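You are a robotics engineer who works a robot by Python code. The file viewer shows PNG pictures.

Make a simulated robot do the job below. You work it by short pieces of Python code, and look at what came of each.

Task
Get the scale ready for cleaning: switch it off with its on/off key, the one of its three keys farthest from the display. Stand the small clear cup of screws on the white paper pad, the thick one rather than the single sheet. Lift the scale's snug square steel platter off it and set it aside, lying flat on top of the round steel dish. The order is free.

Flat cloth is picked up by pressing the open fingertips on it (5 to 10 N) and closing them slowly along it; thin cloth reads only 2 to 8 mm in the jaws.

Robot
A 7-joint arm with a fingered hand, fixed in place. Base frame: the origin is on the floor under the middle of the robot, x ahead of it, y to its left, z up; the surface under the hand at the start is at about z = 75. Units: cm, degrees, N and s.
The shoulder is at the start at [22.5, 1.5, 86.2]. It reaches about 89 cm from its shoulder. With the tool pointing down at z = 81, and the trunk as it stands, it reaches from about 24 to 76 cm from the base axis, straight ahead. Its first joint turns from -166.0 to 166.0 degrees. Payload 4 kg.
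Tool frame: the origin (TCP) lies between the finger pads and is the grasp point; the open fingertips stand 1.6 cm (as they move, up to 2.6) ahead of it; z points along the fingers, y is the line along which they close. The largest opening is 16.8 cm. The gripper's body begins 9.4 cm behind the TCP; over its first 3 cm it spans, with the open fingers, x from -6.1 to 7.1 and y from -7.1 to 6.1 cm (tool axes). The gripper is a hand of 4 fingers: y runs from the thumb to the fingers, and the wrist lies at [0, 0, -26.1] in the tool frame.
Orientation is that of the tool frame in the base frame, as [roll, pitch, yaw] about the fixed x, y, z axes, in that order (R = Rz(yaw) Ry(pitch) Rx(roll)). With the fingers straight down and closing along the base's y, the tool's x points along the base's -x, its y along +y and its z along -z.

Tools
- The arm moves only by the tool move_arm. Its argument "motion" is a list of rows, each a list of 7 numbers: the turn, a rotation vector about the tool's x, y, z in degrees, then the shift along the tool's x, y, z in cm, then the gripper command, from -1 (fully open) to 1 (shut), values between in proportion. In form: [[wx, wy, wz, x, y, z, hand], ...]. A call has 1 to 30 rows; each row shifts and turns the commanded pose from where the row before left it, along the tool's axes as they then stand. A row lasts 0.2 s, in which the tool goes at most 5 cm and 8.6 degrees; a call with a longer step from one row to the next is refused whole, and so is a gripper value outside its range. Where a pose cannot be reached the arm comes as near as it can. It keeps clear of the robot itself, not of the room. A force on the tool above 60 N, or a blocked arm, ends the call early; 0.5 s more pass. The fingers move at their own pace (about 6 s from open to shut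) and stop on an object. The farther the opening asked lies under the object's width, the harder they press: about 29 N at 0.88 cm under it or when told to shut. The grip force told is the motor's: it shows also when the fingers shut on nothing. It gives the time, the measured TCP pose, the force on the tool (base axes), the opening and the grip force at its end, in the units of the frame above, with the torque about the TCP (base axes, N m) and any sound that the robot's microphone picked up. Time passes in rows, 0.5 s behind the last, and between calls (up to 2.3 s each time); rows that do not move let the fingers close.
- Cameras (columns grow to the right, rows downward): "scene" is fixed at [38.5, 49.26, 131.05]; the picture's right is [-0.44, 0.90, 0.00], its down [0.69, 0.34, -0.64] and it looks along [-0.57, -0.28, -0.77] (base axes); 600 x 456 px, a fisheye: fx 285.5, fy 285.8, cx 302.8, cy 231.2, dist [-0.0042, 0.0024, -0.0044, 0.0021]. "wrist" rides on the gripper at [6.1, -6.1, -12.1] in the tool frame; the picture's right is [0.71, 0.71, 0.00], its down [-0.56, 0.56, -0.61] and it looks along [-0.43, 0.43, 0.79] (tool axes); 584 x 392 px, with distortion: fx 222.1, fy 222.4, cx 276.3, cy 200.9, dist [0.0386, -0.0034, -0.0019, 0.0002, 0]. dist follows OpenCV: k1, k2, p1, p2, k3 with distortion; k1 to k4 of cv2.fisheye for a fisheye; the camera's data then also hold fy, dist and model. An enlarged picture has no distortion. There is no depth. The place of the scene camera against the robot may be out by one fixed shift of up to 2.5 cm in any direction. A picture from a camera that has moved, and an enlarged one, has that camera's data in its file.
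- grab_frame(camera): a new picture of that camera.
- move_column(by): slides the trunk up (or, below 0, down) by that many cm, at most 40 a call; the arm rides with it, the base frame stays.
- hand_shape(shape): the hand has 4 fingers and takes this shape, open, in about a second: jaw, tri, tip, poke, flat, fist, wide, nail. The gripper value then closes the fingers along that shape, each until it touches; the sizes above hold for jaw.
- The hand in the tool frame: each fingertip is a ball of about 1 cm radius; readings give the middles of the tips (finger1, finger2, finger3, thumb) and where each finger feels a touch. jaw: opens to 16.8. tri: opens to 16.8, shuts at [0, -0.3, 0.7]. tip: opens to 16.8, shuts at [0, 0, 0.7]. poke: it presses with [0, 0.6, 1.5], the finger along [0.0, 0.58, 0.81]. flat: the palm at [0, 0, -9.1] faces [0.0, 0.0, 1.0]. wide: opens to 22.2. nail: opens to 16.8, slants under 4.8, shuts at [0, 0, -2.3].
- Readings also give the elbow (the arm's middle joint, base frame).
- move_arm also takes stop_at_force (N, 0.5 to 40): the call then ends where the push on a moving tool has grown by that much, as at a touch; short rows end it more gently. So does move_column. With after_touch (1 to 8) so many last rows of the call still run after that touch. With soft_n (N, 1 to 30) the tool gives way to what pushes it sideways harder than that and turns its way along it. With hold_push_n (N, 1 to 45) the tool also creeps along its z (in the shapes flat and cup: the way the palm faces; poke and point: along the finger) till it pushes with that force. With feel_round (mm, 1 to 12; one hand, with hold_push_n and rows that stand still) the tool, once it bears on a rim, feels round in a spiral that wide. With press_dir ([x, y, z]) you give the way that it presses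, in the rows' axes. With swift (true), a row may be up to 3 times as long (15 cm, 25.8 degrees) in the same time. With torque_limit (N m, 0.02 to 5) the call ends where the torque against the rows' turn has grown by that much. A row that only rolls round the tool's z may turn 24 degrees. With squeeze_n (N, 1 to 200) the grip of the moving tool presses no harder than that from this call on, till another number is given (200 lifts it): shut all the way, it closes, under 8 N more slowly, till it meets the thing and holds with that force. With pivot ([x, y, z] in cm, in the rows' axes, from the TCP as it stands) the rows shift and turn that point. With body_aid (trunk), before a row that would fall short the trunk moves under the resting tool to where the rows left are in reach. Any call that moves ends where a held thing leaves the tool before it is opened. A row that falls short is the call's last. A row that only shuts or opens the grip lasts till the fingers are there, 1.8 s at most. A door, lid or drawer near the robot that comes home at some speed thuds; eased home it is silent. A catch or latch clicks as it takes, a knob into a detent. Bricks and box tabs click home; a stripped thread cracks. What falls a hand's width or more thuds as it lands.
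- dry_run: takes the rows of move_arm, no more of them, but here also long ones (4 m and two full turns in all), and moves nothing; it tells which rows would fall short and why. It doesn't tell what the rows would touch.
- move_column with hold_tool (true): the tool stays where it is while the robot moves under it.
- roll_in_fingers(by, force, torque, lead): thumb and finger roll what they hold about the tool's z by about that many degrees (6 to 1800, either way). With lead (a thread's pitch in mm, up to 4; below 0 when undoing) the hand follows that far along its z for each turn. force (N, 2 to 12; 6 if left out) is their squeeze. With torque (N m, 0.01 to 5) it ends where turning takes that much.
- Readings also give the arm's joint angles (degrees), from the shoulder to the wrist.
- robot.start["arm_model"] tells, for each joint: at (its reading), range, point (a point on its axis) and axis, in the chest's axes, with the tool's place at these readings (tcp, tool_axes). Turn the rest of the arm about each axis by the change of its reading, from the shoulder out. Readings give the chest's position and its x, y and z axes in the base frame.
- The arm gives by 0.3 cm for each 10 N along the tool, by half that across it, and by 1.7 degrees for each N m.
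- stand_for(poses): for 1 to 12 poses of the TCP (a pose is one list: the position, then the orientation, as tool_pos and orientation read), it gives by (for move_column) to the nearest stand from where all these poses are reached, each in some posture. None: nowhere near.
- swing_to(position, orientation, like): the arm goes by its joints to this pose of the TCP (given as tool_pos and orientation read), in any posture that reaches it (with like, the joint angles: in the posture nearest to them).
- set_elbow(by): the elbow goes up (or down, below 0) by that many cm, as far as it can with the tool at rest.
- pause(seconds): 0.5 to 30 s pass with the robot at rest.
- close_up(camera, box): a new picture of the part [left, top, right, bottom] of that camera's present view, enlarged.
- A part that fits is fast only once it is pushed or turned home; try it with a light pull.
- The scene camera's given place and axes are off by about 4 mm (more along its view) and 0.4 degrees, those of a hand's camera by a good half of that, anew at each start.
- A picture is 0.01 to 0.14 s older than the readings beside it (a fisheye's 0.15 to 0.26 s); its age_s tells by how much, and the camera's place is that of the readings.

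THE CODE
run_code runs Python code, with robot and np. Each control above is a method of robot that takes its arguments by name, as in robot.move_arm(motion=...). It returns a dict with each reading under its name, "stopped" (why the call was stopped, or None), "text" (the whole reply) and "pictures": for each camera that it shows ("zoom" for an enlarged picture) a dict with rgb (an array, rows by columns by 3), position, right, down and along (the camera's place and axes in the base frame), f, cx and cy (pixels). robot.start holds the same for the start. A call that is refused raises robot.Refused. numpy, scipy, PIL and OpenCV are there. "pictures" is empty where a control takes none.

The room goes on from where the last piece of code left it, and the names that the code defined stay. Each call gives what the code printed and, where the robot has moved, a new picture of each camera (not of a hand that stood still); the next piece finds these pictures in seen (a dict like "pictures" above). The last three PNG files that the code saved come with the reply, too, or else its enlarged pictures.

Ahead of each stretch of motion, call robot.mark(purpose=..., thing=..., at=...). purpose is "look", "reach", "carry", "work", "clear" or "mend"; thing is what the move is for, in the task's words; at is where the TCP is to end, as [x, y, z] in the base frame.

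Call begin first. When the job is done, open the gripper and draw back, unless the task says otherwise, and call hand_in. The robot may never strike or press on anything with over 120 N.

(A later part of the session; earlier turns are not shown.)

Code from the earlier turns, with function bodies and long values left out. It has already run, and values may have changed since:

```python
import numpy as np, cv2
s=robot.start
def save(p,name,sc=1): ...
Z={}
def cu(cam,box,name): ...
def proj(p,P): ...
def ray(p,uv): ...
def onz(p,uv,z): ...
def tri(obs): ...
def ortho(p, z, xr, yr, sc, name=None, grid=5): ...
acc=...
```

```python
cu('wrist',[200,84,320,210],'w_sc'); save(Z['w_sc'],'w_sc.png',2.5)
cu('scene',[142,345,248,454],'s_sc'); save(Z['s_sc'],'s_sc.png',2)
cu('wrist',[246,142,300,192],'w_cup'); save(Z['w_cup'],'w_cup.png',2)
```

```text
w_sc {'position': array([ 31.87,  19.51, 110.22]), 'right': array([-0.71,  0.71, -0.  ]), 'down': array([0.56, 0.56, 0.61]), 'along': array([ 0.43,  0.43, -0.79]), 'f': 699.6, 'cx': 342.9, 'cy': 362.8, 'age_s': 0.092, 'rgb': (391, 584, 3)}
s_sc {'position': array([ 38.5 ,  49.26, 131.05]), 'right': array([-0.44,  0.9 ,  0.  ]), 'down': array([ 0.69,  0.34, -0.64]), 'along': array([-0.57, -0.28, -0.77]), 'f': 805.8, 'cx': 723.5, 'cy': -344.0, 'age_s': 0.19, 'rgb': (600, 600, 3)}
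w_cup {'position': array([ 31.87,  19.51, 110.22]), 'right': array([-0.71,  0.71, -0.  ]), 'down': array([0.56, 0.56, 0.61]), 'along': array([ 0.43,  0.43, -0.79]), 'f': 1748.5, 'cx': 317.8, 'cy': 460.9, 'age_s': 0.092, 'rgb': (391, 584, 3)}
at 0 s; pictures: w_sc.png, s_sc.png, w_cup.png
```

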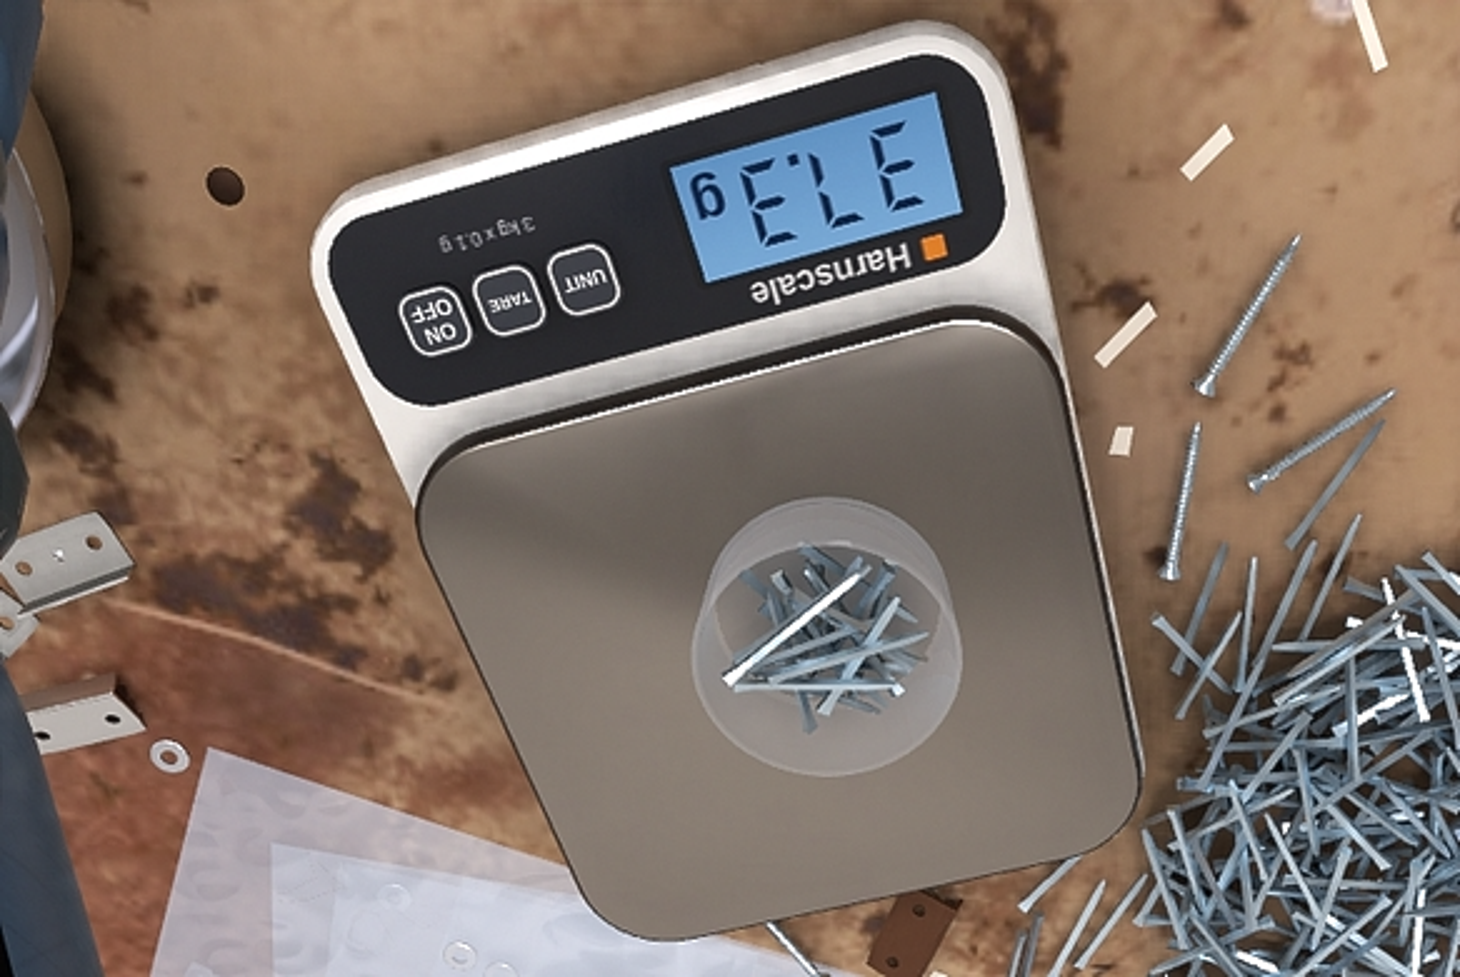

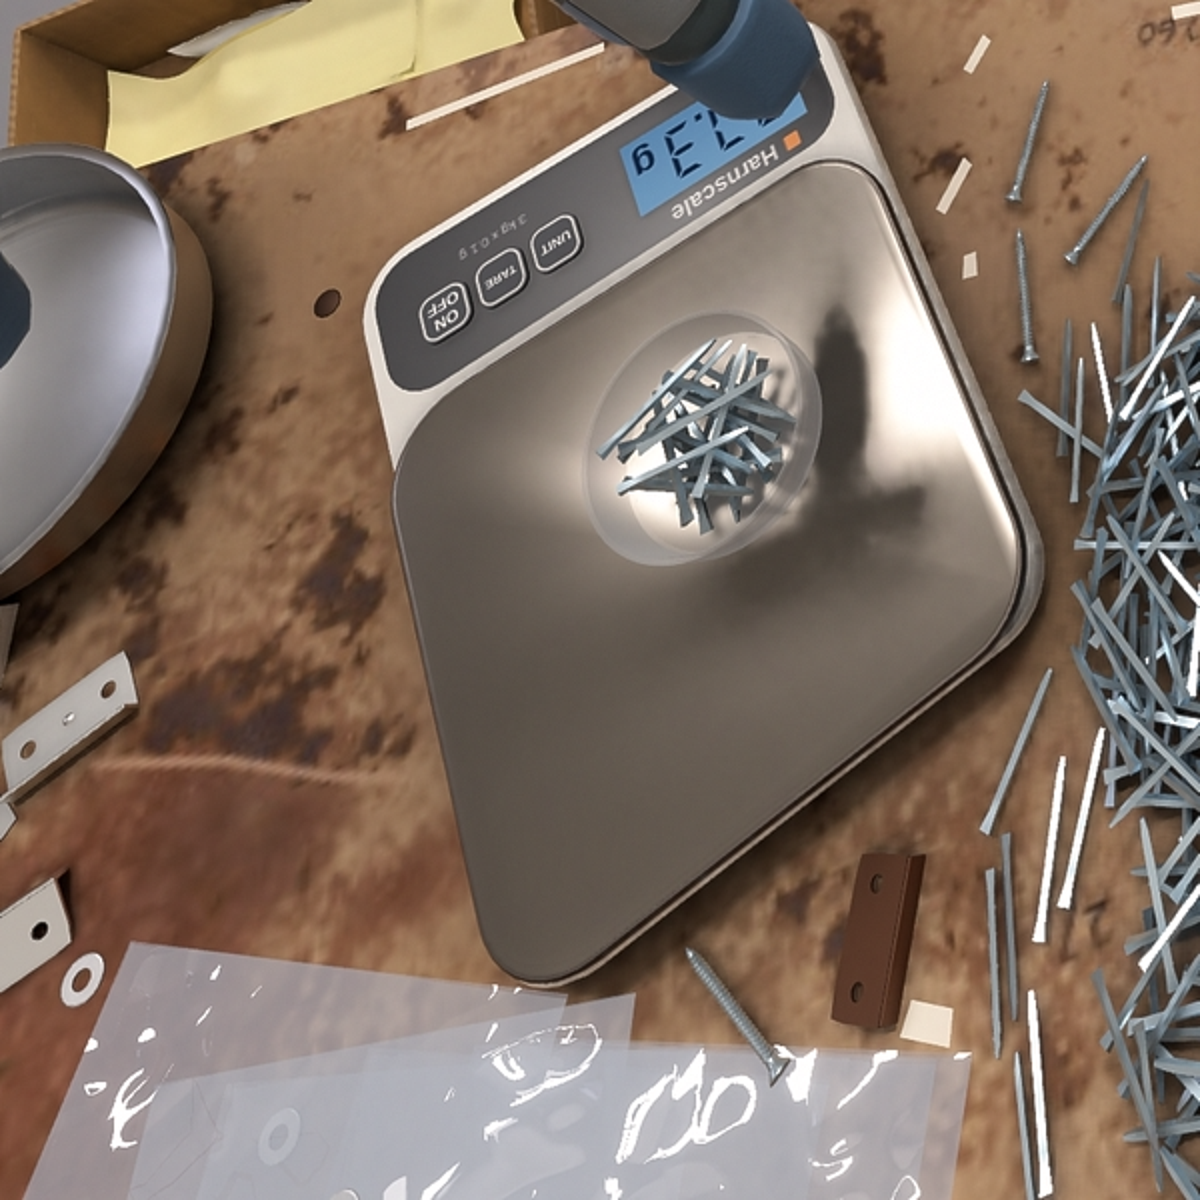

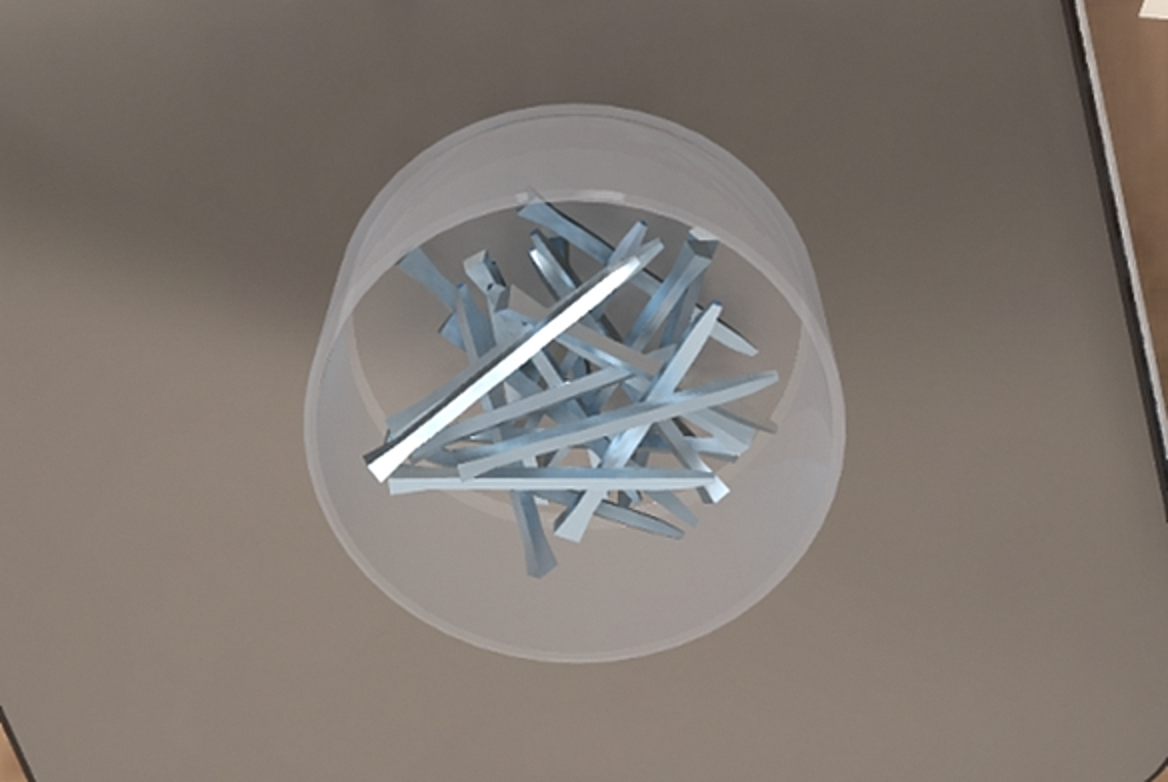

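```python
from scipy.optimize import least_squares
from scipy.spatial.transform import Rotation as Rot
def us(uv,sc): return (np.asarray(uv,float)+0.5)/sc-0.5
tab=[('w_sc',2.5,(225,186),'s_sc',2,(327,303)),
('w_sc',2.5,(169,756),'s_sc',2,(82,979)),
('w_sc',2.5,(1121,441),'s_sc',2,(969,265)),
('w_sc',2.5,(1125,334),'s_sc',2,(954,185)),
('w_sc',2.5,(1207,152),'s_sc',2,(977,54)),
('w_sc',2.5,(209,747),'s_sc',2,(131,941)),
('w_pad2',1.7,(893,318),'s_pad',1.7,(808,99)),
('w_pad2',1.7,(318,147),'s_pad',1.7,(249,112)),
]
oth={'onoff':('w_sc',2.5,(435,321),'s_sc',2,(445,312)),
'tare':('w_sc',2.5,(509,300),'s_sc',2,(501,277)),
'unit':('w_sc',2.5,(584,279),'s_sc',2,(556,243)),
'logo':('w_sc',2.5,(934,247),'s_sc',2,(792,141)),
'd1':('w_sc',2.5,(670,167),'s_sc',2,(620,149)),
'd2':('w_sc',2.5,(706,283),'s_sc',2,(641,216)),
'padc':('w_pad2',1.7,(352,174),'s_pad',1.7,(261,107)),
'screwtop':('w_cup',2,(372,466),'s_sc',2,(601,453)),
}
def shifted(p,t,w=np.zeros(3)):
    q=dict(p); q['position']=p['position']+t; R=Rot.from_rotvec(np.radians(w)).as_matrix()
    for k in('right','down','along'): q[k]=R@p[k]
    return q
for a,sa,ua,b,sb,ub in tab:
    print(onz(Z[a],us(ua,sa),75)[0],onz(Z[b],us(ub,sb),75)[0])
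def res(x):
    r=[]
    for a,sa,ua,b,sb,ub in tab:
        r+=list((onz(shifted(Z[a],0,x[6:9]),us(ua,sa),75)[0]-onz(shifted(Z[b],x[:3],x[3:6]),us(ub,sb),75)[0])[:2]/0.05)
    for a,sa,ua,b,sb,ub in oth.values():
        r.append(tri([(shifted(Z[a],0,x[6:9]),us(ua,sa)),(shifted(Z[b],x[:3],x[3:6]),us(ub,sb))])[1][0]/0.03)
    return np.r_[r,x[:3]/2,x[3:6]/0.3,x[6:9]/0.2]
f=least_squares(res,np.zeros(9)); print(f.x,f.fun); CX=f.x
for k,(a,sa,ua,b,sb,ub) in oth.items():
    print(k,tri([(shifted(Z[a],0,CX[6:9]),us(ua,sa)),(shifted(Z[b],CX[:3],CX[3:6]),us(ub,sb))]))
Sc=lambda p: shifted(p,CX[:3],CX[3:6])
def pose(r): return np.array(r['tool_pos'],float),Rot.from_euler('xyz',r['orientation'],degrees=True).as_matrix()
P,R=pose(s)
cu('scene',[70,230,230,390],'s_hand')
im=cv2.resize(Z['s_hand']['rgb'],None,fx=2,fy=2)
for t in s['fingertips']:
    X=P+R@np.array(t)
    for q,c in((Z['s_hand'],(255,0,0)),(Sc(Z['s_hand']),(0,255,0))):
        u=proj(q,X)*2+0.5; rr=q['f']*2/((X-q['position'])@q['along'])
        cv2.circle(im,tuple(int(v) for v in u),int(rr),c,1)
save(im,'s_hand.png')
```

```text
[47.42 17.76 75.  ] [46.08 15.62 75.  ]
[59.66 24.01 75.  ] [58.64 22.15 75.  ]
[38.48 33.97 75.  ] [36.81 32.26 75.  ]
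[36.96 32.27 75.  ] [35.24 30.51 75.  ]
[33.61 30.66 75.  ] [31.79 28.82 75.  ]
[58.76 24.55 75.  ] [57.68 22.62 75.  ]
[17.3  79.44 75.  ] [14.66 79.52 75.  ]
[23.62 67.34 75.  ] [21.24 66.76 75.  ]
[ 1.46  1.47 -1.72 -0.17 -0.16 -0.15  0.16  0.07  0.07] [-0.4   0.02 -0.4  -0.77  0.07  0.11  0.13 -0.24  0.06  0.11  0.36  0.6
 -0.52 -1.07  0.74  1.34  0.01  0.12  0.1   0.32  0.06  0.21  0.22  0.63
  0.73  0.74 -0.86 -0.55 -0.52 -0.49  0.79  0.37  0.36]
onoff (array([45.83, 22.17, 76.88]), [0.00018073480392593184, 0.0001807348039322085])
tare (array([44.52, 22.92, 76.87]), [0.0035699609307643016, 0.0035699609307529175])
unit (array([43.21, 23.67, 76.86]), [0.003089936751123601, 0.0030899367511237246])
logo (array([38.14, 27.93, 76.76]), [0.009572728173422872, 0.009572728173412893])
d1 (array([40.56, 23.49, 76.79]), [0.0019427374203783523, 0.0019427374203740413])
d2 (array([41.63, 25.35, 76.84]), [0.006243474671980226, 0.00624347467198567])
padc (array([23.47, 67.53, 75.86]), [0.006634916787597228, 0.006634916787607472])
screwtop (array([45.9 , 30.09, 80.68]), [0.018750163900621224, 0.01875016390063326])
s_hand {'position': array([ 38.5 ,  49.26, 131.05]), 'right': array([-0.44,  0.9 ,  0.  ]), 'down': array([ 0.69,  0.34, -0.64]), 'along': array([-0.57, -0.28, -0.77]), 'f': 599.8, 'cx': 756.2, 'cy': 43.8, 'age_s': 0.19, 'rgb': (600, 600, 3)}
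at 0 s; pictures: s_hand.png
```

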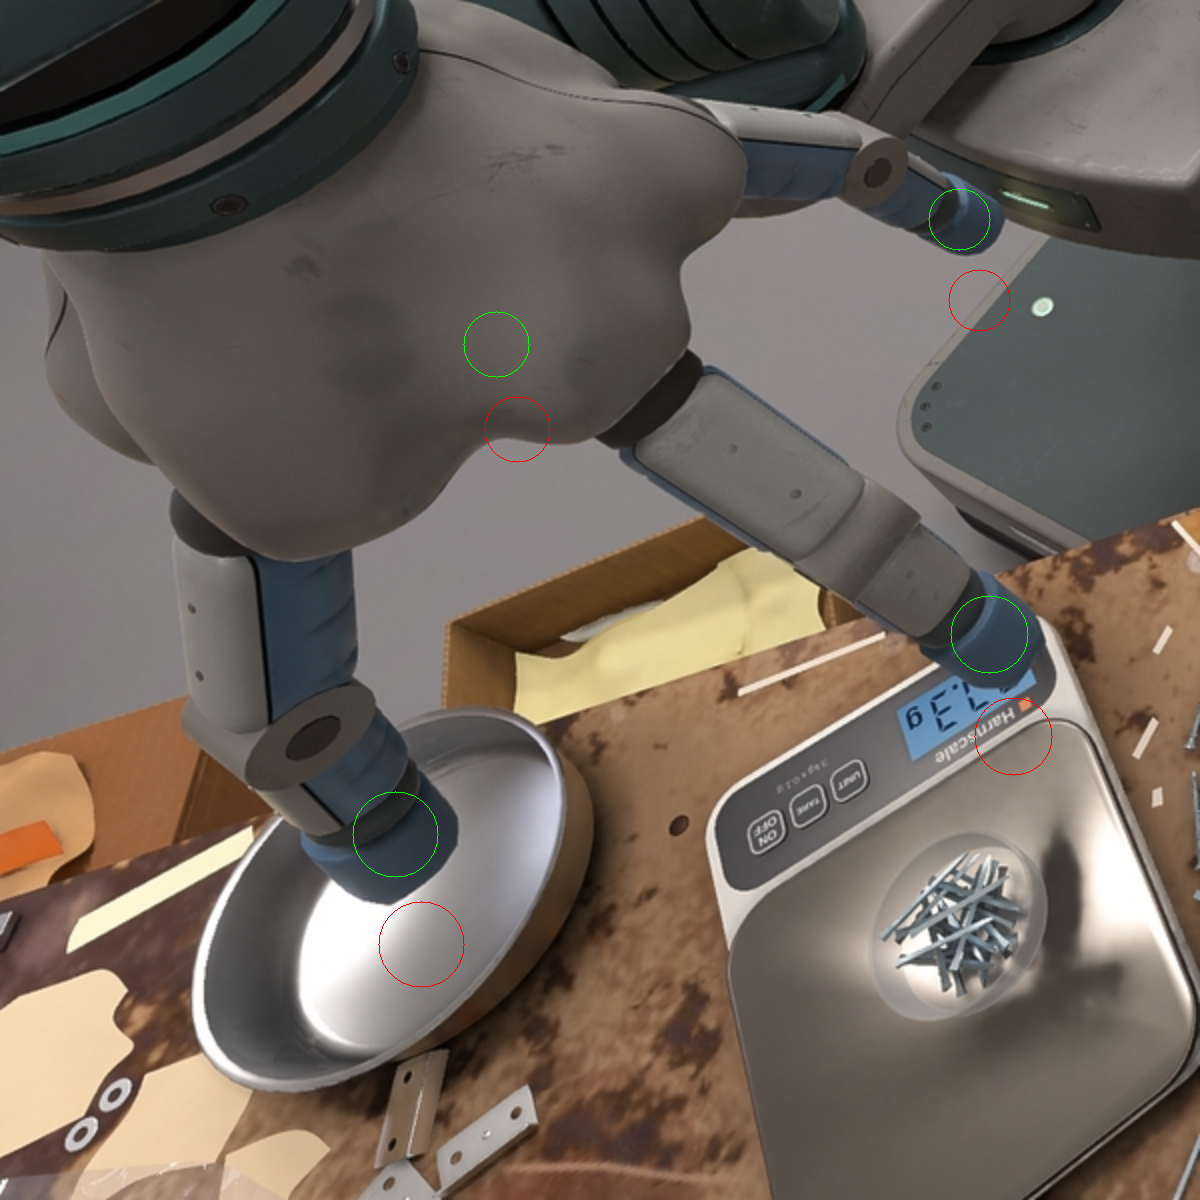

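```python
Wc=lambda p: shifted(p,0,CX[6:9])
wsc=Wc(Z['w_sc']); ssc=Sc(Z['s_sc']); wcup=Wc(Z['w_cup'])
# scale axes: eu along keys (unit->onoff), ev from display to back
E={'v-':[(wsc,2.5,(500,439)),(wsc,2.5,(930,326)),(ssc,2,(460,389)),(ssc,2,(780,184))],
   'u+':[(wsc,2.5,(436,567)),(wsc,2.5,(570,866)),(ssc,2,(404,560)),(ssc,2,(476,905))],
   'v+':[(wsc,2.5,(720,934)),(wsc,2.5,(1070,856)),(ssc,2,(620,935)),(ssc,2,(960,661))],
   'u-':[(wsc,2.5,(1066,420)),(wsc,2.5,(1132,745)),(ssc,2,(895,235)),(ssc,2,(1008,510))]}
def rp(x):
    c=x[:2]; a=np.radians(x[2]); eu=np.array([np.cos(a),np.sin(a)]); ev=np.array([-np.sin(a),np.cos(a)]); r=[]
    for k,L in E.items():
        for p,sc,uv in L:
            X=onz(p,us(uv,sc),x[5])[0,:2]-c
            r.append((X@(eu if k[0]=='u' else ev))*(1 if k[1]=='+' else -1)-(x[3] if k[0]=='u' else x[4])/2)
    return r
f=least_squares(rp,[45,30,-30,13,13,78]); print('platter',f.x,f.fun); PL=f.x
def fitc(obs,x0):
    def rc(x): return [np.linalg.norm(onz(p,us(uv,sc),x[2])[0,:2]-x[:2])-x[3] for p,sc,L in obs for uv in L]
    f=least_squares(rc,x0); return f.x,f.fun
print('cup rim',fitc([(wcup,2,[(304,425),(846,425),(578,663),(575,189),(390,600),(770,595)]),(ssc,2,[(583,470),(655,566),(722,311),(808,410),(620,370),(760,515)])],[45,30,81,2.3]))
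print('cup base',[onz(wcup,us(u,2),PL[5])[0] for u in[(575,103),(352,235),(798,235),(450,133),(700,133)]])
shd=Sc(Z['s_hand'])
cu('wrist',[70,50,180,150],'w_dish'); save(Z['w_dish'],'w_dish.png',2)
cu('scene',[75,343,138,406],'s_dish'); save(Z['s_dish'],'s_dish.png',1.5)
sp=Sc(Z['s_pad'])
print('pad',onz(sp,us([(261,107),(163,448),(790,880),(843,470)],1.7),75.86))
cu('scene',[205,400,255,450],'s_corner'); save(Z['s_corner'],'s_corner.png',1.7)
```

```text
platter [ 46.14  32.14 -29.72  13.16  12.91  77.5 ] [ 0.04 -0.    0.   -0.03 -0.06  0.03  0.01  0.03  0.05 -0.03  0.04 -0.07
  0.02  0.   -0.02 -0.  ]
cup rim (array([44.63, 31.6 , 79.85,  2.7 ]), array([ 0.01, -0.03, -0.01, -0.01,  0.03,  0.  ,  0.  , -0.04, -0.04,
        0.08,  0.02, -0.03]))
cup base [array([42.89, 29.83, 77.5 ]), array([45.56, 29.23, 77.5 ]), array([42.31, 32.47, 77.5 ]), array([44.02, 29.16, 77.5 ]), array([42.23, 30.94, 77.5 ])]
w_dish {'position': array([ 31.87,  19.51, 110.22]), 'right': array([-0.71,  0.71, -0.  ]), 'down': array([0.56, 0.56, 0.61]), 'along': array([ 0.43,  0.43, -0.79]), 'f': 888.6, 'cx': 880.2, 'cy': 587.1, 'age_s': 0.092, 'rgb': (391, 584, 3)}
s_dish {'position': array([ 38.5 ,  49.26, 131.05]), 'right': array([-0.44,  0.9 ,  0.  ]), 'down': array([ 0.69,  0.34, -0.64]), 'along': array([-0.57, -0.28, -0.77]), 'f': 1057.7, 'cx': 1335.0, 'cy': -461.1, 'age_s': 0.19, 'rgb': (600, 600, 3)}
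pad [[23.47 67.53 75.86]
 [31.12 66.6  75.86]
 [32.51 78.99 75.86]
 [24.97 80.05 75.86]]
s_corner {'position': array([ 38.5 ,  49.26, 131.05]), 'right': array([-0.44,  0.9 ,  0.  ]), 'down': array([ 0.69,  0.34, -0.64]), 'along': array([-0.57, -0.28, -0.77]), 'f': 1757.6, 'cx': 870.0, 'cy': -1193.7, 'age_s': 0.19, 'rgb': (600, 600, 3)}
at 0 s; pictures: w_dish.png, s_dish.png, s_corner.png
```

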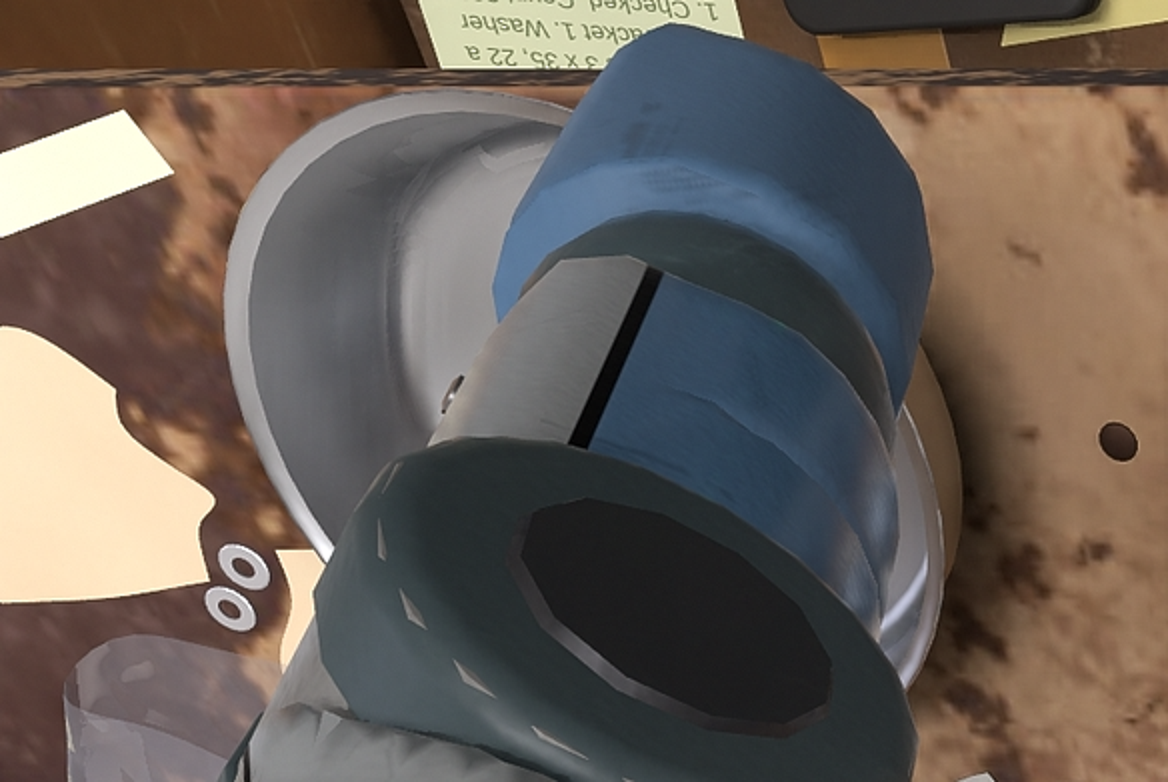

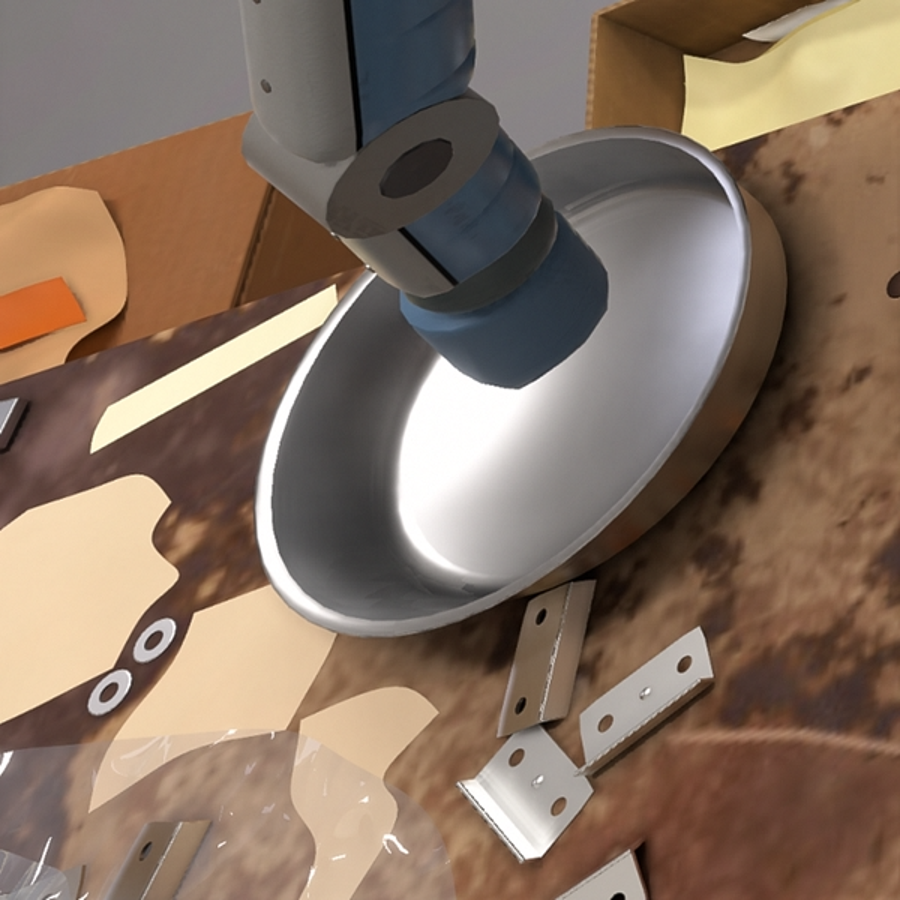

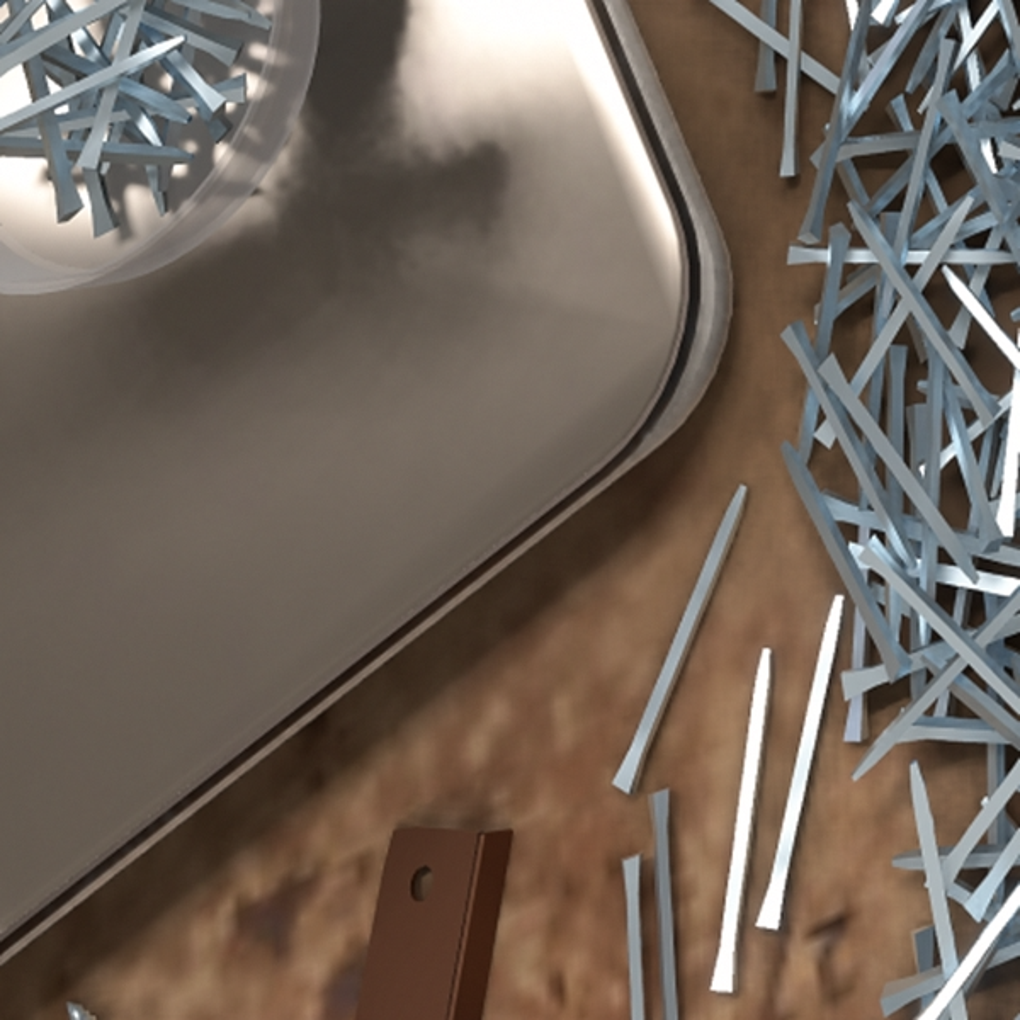

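```python
wd=Wc(Z['w_dish']); sd=Sc(Z['s_dish'])
print('dish',fitc([(wd,2,[(224,300),(270,160),(440,90),(570,108),(262,455),(320,556),(944,560),(930,470),(920,665)]),(sd,1.5,[(256,510),(380,636),(640,125),(751,250),(690,430),(550,577),(310,345),(545,143),(720,160),(285,603)])],[53,11,78,6]))
def Rdown(yaw):  # tool x/y turned by yaw about base z from the start orientation
    return Rot.from_euler('z',yaw,degrees=True).as_matrix()@np.diag([-1.,1,-1])
def eul(R): return list(Rot.from_matrix(R).as_euler('xyz',degrees=True))
for P_ in ([27.7,70.5,78],[28,73.3,78],[27.7,70.5,85],[28,73.3,85]):
    print(P_,robot.stand_for(poses=[P_+eul(Rdown(0))])['text'])
print(robot.stand_for(poses=[[45.8,22.2,78]+eul(Rdown(0)),[44.6,31.6,79]+eul(Rdown(0)),[53,11,79]+eul(Rdown(-30))])['text'])
```

```text
dish (array([52.77, 11.95, 78.27,  5.76]), array([ 0.  ,  0.02, -0.04, -0.01, -0.05, -0.01,  0.  , -0.  , -0.03,
       -0.02, -0.04,  0.04, -0.04,  0.02,  0.09,  0.04,  0.03, -0.02,
        0.  ]))
[27.7, 70.5, 78] by: None
[28, 73.3, 78] by: None
[27.7, 70.5, 85] by: None
[28, 73.3, 85] by: None
by: 0.0
at 0 s; pictures: scene, wrist
```

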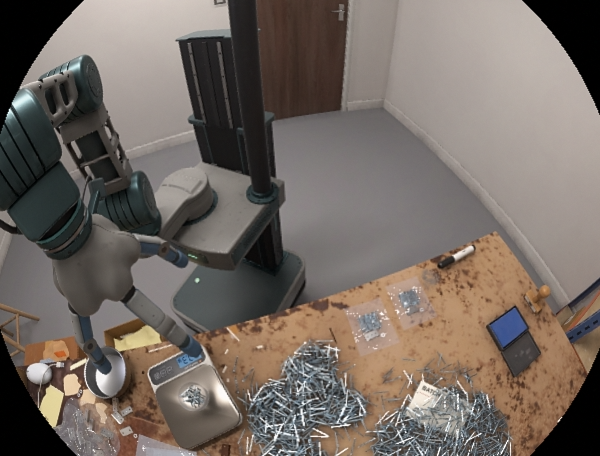

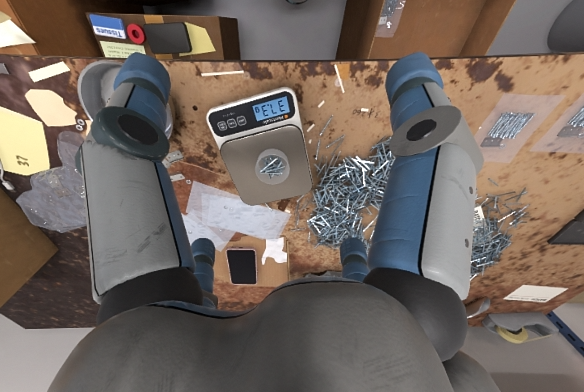

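```python
from scipy.spatial.transform import Slerp
from scipy.interpolate import CubicSpline
KEY=np.array([45.83,22.17,76.88]); CUP=np.array([44.63,31.6]); DISH=np.array([52.77,11.95,78.27])
eu=np.array([np.cos(np.radians(PL[2])),np.sin(np.radians(PL[2])),0]); ev=np.array([-eu[1],eu[0],0])
def rows_from(P0,R0,poses,gs):
    rows=[];P,R=np.array(P0,float),R0
    for (Q,S),g in zip(poses,gs):
        w=Rot.from_matrix(R.T@S).as_rotvec(degrees=True); d=R.T@(Q-P)
        rows.append([float(v) for v in (*w,*d,g)]); P,R=Q,S
    return rows
def bez(C,t):
    C=[np.array(c,float) for c in C]
    while len(C)>1: C=[(1-t)*a+t*b for a,b in zip(C[:-1],C[1:])]
    return C[0]
def path(P0,R0,ctrl,R1,g,vmax=3.0,wmax=7.0,nmin=3,rs=(0,1)):
    C=[P0]+list(ctrl); tt=np.linspace(0,1,201); pts=np.array([bez(C,t) for t in tt])
    L=np.r_[0,np.cumsum(np.linalg.norm(np.diff(pts,axis=0),axis=1))]+tt*1e-9
    sl=Slerp([0,1],Rot.from_matrix([R0,R1]))
    for n in range(nmin,61):
        t=np.arange(1,n+1)/n; a=0.3
        e=np.where(t<a,t*t/(2*a),np.where(t>1-a,1-a-(1-t)**2/(2*a),t-a/2))/(1-a)
        ps=[(bez(C,np.interp(x*L[-1],L,tt)),sl(float(np.clip((x-rs[0])/(rs[1]-rs[0]),0,1))).as_matrix()) for x in e]
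        rows=rows_from(P0,R0,ps,[g]*n); A=np.array(rows)
        if np.linalg.norm(A[:,3:6],axis=1).max()<=vmax and np.linalg.norm(A[:,:3],axis=1).max()<=wmax: break
    return rows
robot.mark(purpose='reach',thing="the scale's on/off key",at=[45.9,22.1,81.5])
r=robot.hand_shape(shape='poke'); print(r['text'])
```

```text
clock: 1.6
tool_pos: [38.03, 25.66, 98.03]
orientation: [180.0, 0.1, 180.0]
ft_force: [0.4, 0.7, -0.1]
wrist_torque: [0.05, 0.0, -0.01]
gripper_width: 0.0
finger_force: 0.0
shape: poke
fingertips: [[2.0, 0.01, -2.3], [-0.02, 2.13, -2.28], [-2.02, 0.06, -2.3], [0.06, 0.1, 0.61]]
joint angles: [-5.2, -43.2, -5.4, 95.4, -37.7, 90.0, -4.0]
elbow: [23.4, 2.31, 120.73]
trunk travel left (down, up): [-42.6, 16.4]
chest position: [0.14, -0.05, 94.09]
chest axes: [[1.0, 0.0, 0.0], [0.0, 1.0, -0.0001], [0.0, 0.0001, 1.0]]
at 2 s; pictures: scene, wrist
```

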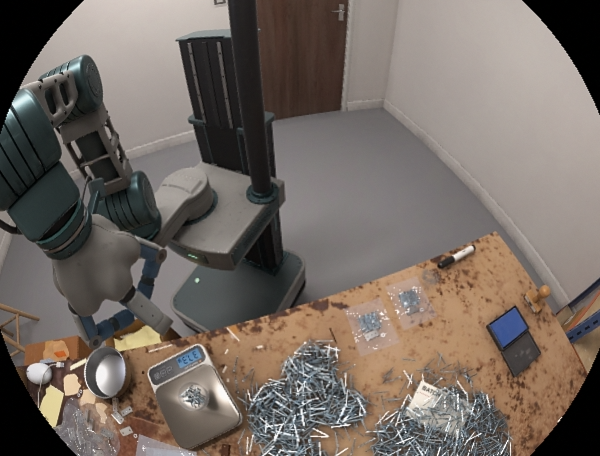

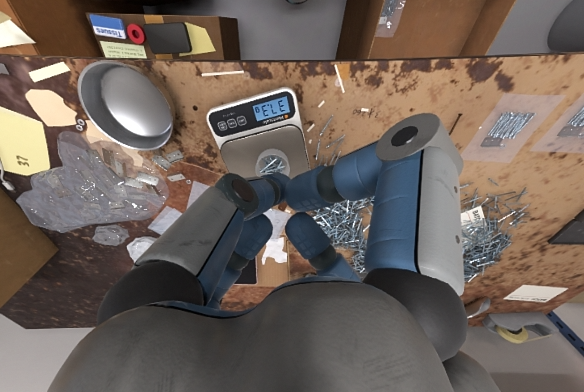

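```python
cu('wrist',[70,50,180,156],'w_dish2'); save(Z['w_dish2'],'w_dish2.png',2)
cu('scene',[60,230,190,360],'s_poke'); 
P,R=pose(r)
def mark_tips(p,r,name,sc=2,extra=()):
    P,R=pose(r); im=cv2.resize(p['rgb'],None,fx=sc,fy=sc,interpolation=cv2.INTER_CUBIC)
    for t in r['fingertips']:
        X=P+R@np.array(t); d=X-p['position']; d/=np.linalg.norm(d); a=np.cross(d,[0.3,0.5,0.1]); a/=np.linalg.norm(a); b=np.cross(d,a)
        th=np.linspace(0,2*np.pi,40)[:,None]; u=(proj(p,X+np.cos(th)*a+np.sin(th)*b)+0.5)*sc-0.5
        if np.isfinite(u).all(): cv2.polylines(im,[u.round().astype(np.int32)],True,(0,255,0),1)
    for X in extra:
        u=(proj(p,np.atleast_2d(X))+0.5)*sc-0.5
        if len(u)==1: cv2.drawMarker(im,tuple(int(round(v)) for v in u[0]),(255,0,0),0,12,1)
        else: cv2.polylines(im,[u.round().astype(np.int32)],True,(255,0,0),1)
    save(im,name)
mark_tips(Sc(Z['s_poke']),r,'s_poke.png')
AIM=KEY+0.08*eu
R1=Rdown(55)
tipc=np.array([0.06,0.1,0.61])
T=AIM+[0,0,1+2.5]-R1@tipc
rows=path(P,R,[T+[0,0,7],T],R1,-1)
print(len(rows),T)
print(robot.dry_run(motion=rows)['text'])
```

```text
w_dish2 {'position': array([ 31.88,  19.49, 110.22]), 'right': array([-0.71,  0.71, -0.  ]), 'down': array([0.56, 0.56, 0.61]), 'along': array([ 0.43,  0.43, -0.79]), 'f': 839.0, 'cx': 847.6, 'cy': 554.3, 'age_s': 0.092, 'rgb': (391, 584, 3)}
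s_poke {'position': array([ 38.5 ,  49.26, 131.05]), 'right': array([-0.44,  0.9 ,  0.  ]), 'down': array([ 0.69,  0.34, -0.64]), 'along': array([-0.57, -0.28, -0.77]), 'f': 696.9, 'cx': 890.7, 'cy': 65.6, 'age_s': 0.19, 'rgb': (600, 600, 3)}
12 [46.02 22.12 80.99]
every row is in reach
fingertips at the last pose, as now bent (base frame): [[44.7, 20.4, 83.5], [44.1, 23.3, 83.4], [47.0, 23.7, 83.5], [45.7, 22.1, 80.5]]
at 2 s; pictures: scene, wrist, w_dish2.png, s_poke.png
```

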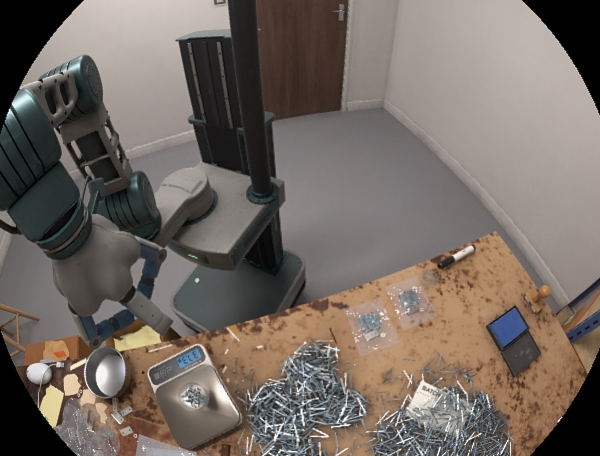

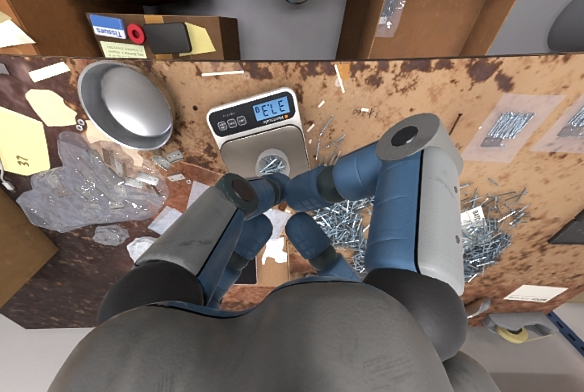

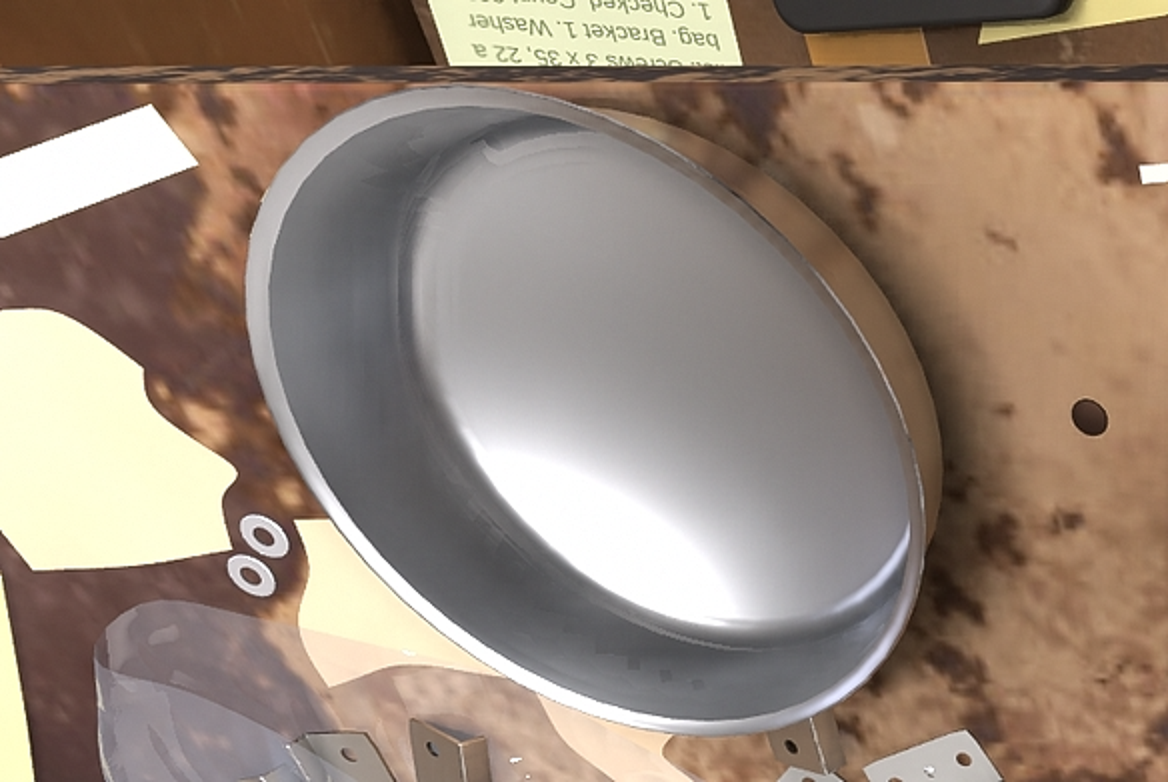

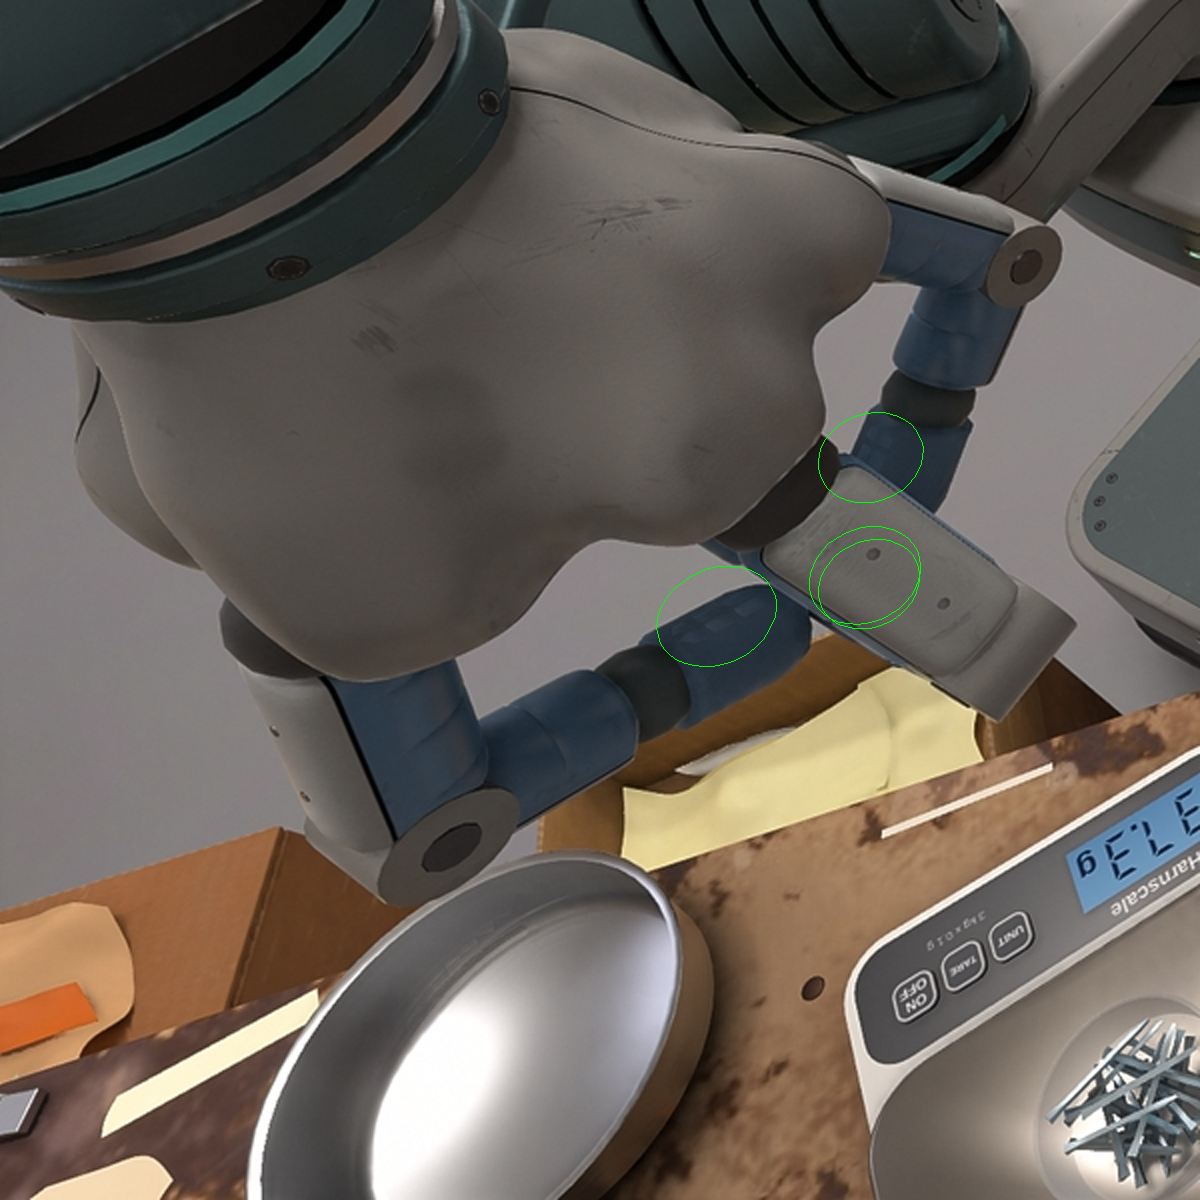

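```python
robot.mark(purpose='reach',thing="the scale's on/off key",at=[float(v) for v in T])
r=robot.move_arm(motion=rows); print(r['text'])
W1=robot.grab_frame(camera='wrist')['pictures']['wrist']
u=proj(W1,KEY); print(u)
cu('wrist',[int(u[0])-70,int(u[1])-50,int(u[0])+70,int(u[1])+50],'w_key')
mark_tips(Z['w_key'],r,'w_key.png',2,[KEY])
mark_tips(W1,r,'w1.png',2,[KEY])
```

```text
clock: 4.3
tool_pos: [45.6, 22.07, 80.99]
orientation: [179.8, 0.0, -125.2]
ft_force: [-0.9, 1.2, -0.3]
wrist_torque: [-0.02, 0.01, -0.03]
gripper_width: 0.0
finger_force: 0.1
shape: poke
fingertips: [[2.03, 0.02, -2.67], [-0.04, 2.12, -2.65], [-2.02, -0.02, -2.54], [-0.07, 0.05, 0.72]]
joint angles: [62.9, -103.4, 61.2, 28.9, -70.4, 89.8, -33.9]
elbow: [32.44, 1.28, 103.75]
joints allow a turn about the tool's z of: [340.0, -150.0]
trunk travel left (down, up): [-42.6, 16.4]
chest position: [0.03, 0.02, 94.13]
chest axes: [[1.0, 0.0, 0.0], [0.0, 1.0, -0.0001], [0.0, 0.0001, 1.0]]
[274.56 162.65]
w_key {'position': array([47.24, 13.6 , 92.97]), 'right': array([-0.98, -0.17,  0.  ]), 'down': array([-0.13,  0.78,  0.62]), 'along': array([-0.11,  0.61, -0.79]), 'f': 877.0, 'cx': 301.0, 'cy': 347.6, 'age_s': 0.076, 'rgb': (391, 584, 3)}
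at 4 s; pictures: scene, wrist, w_key.png, w1.png
```

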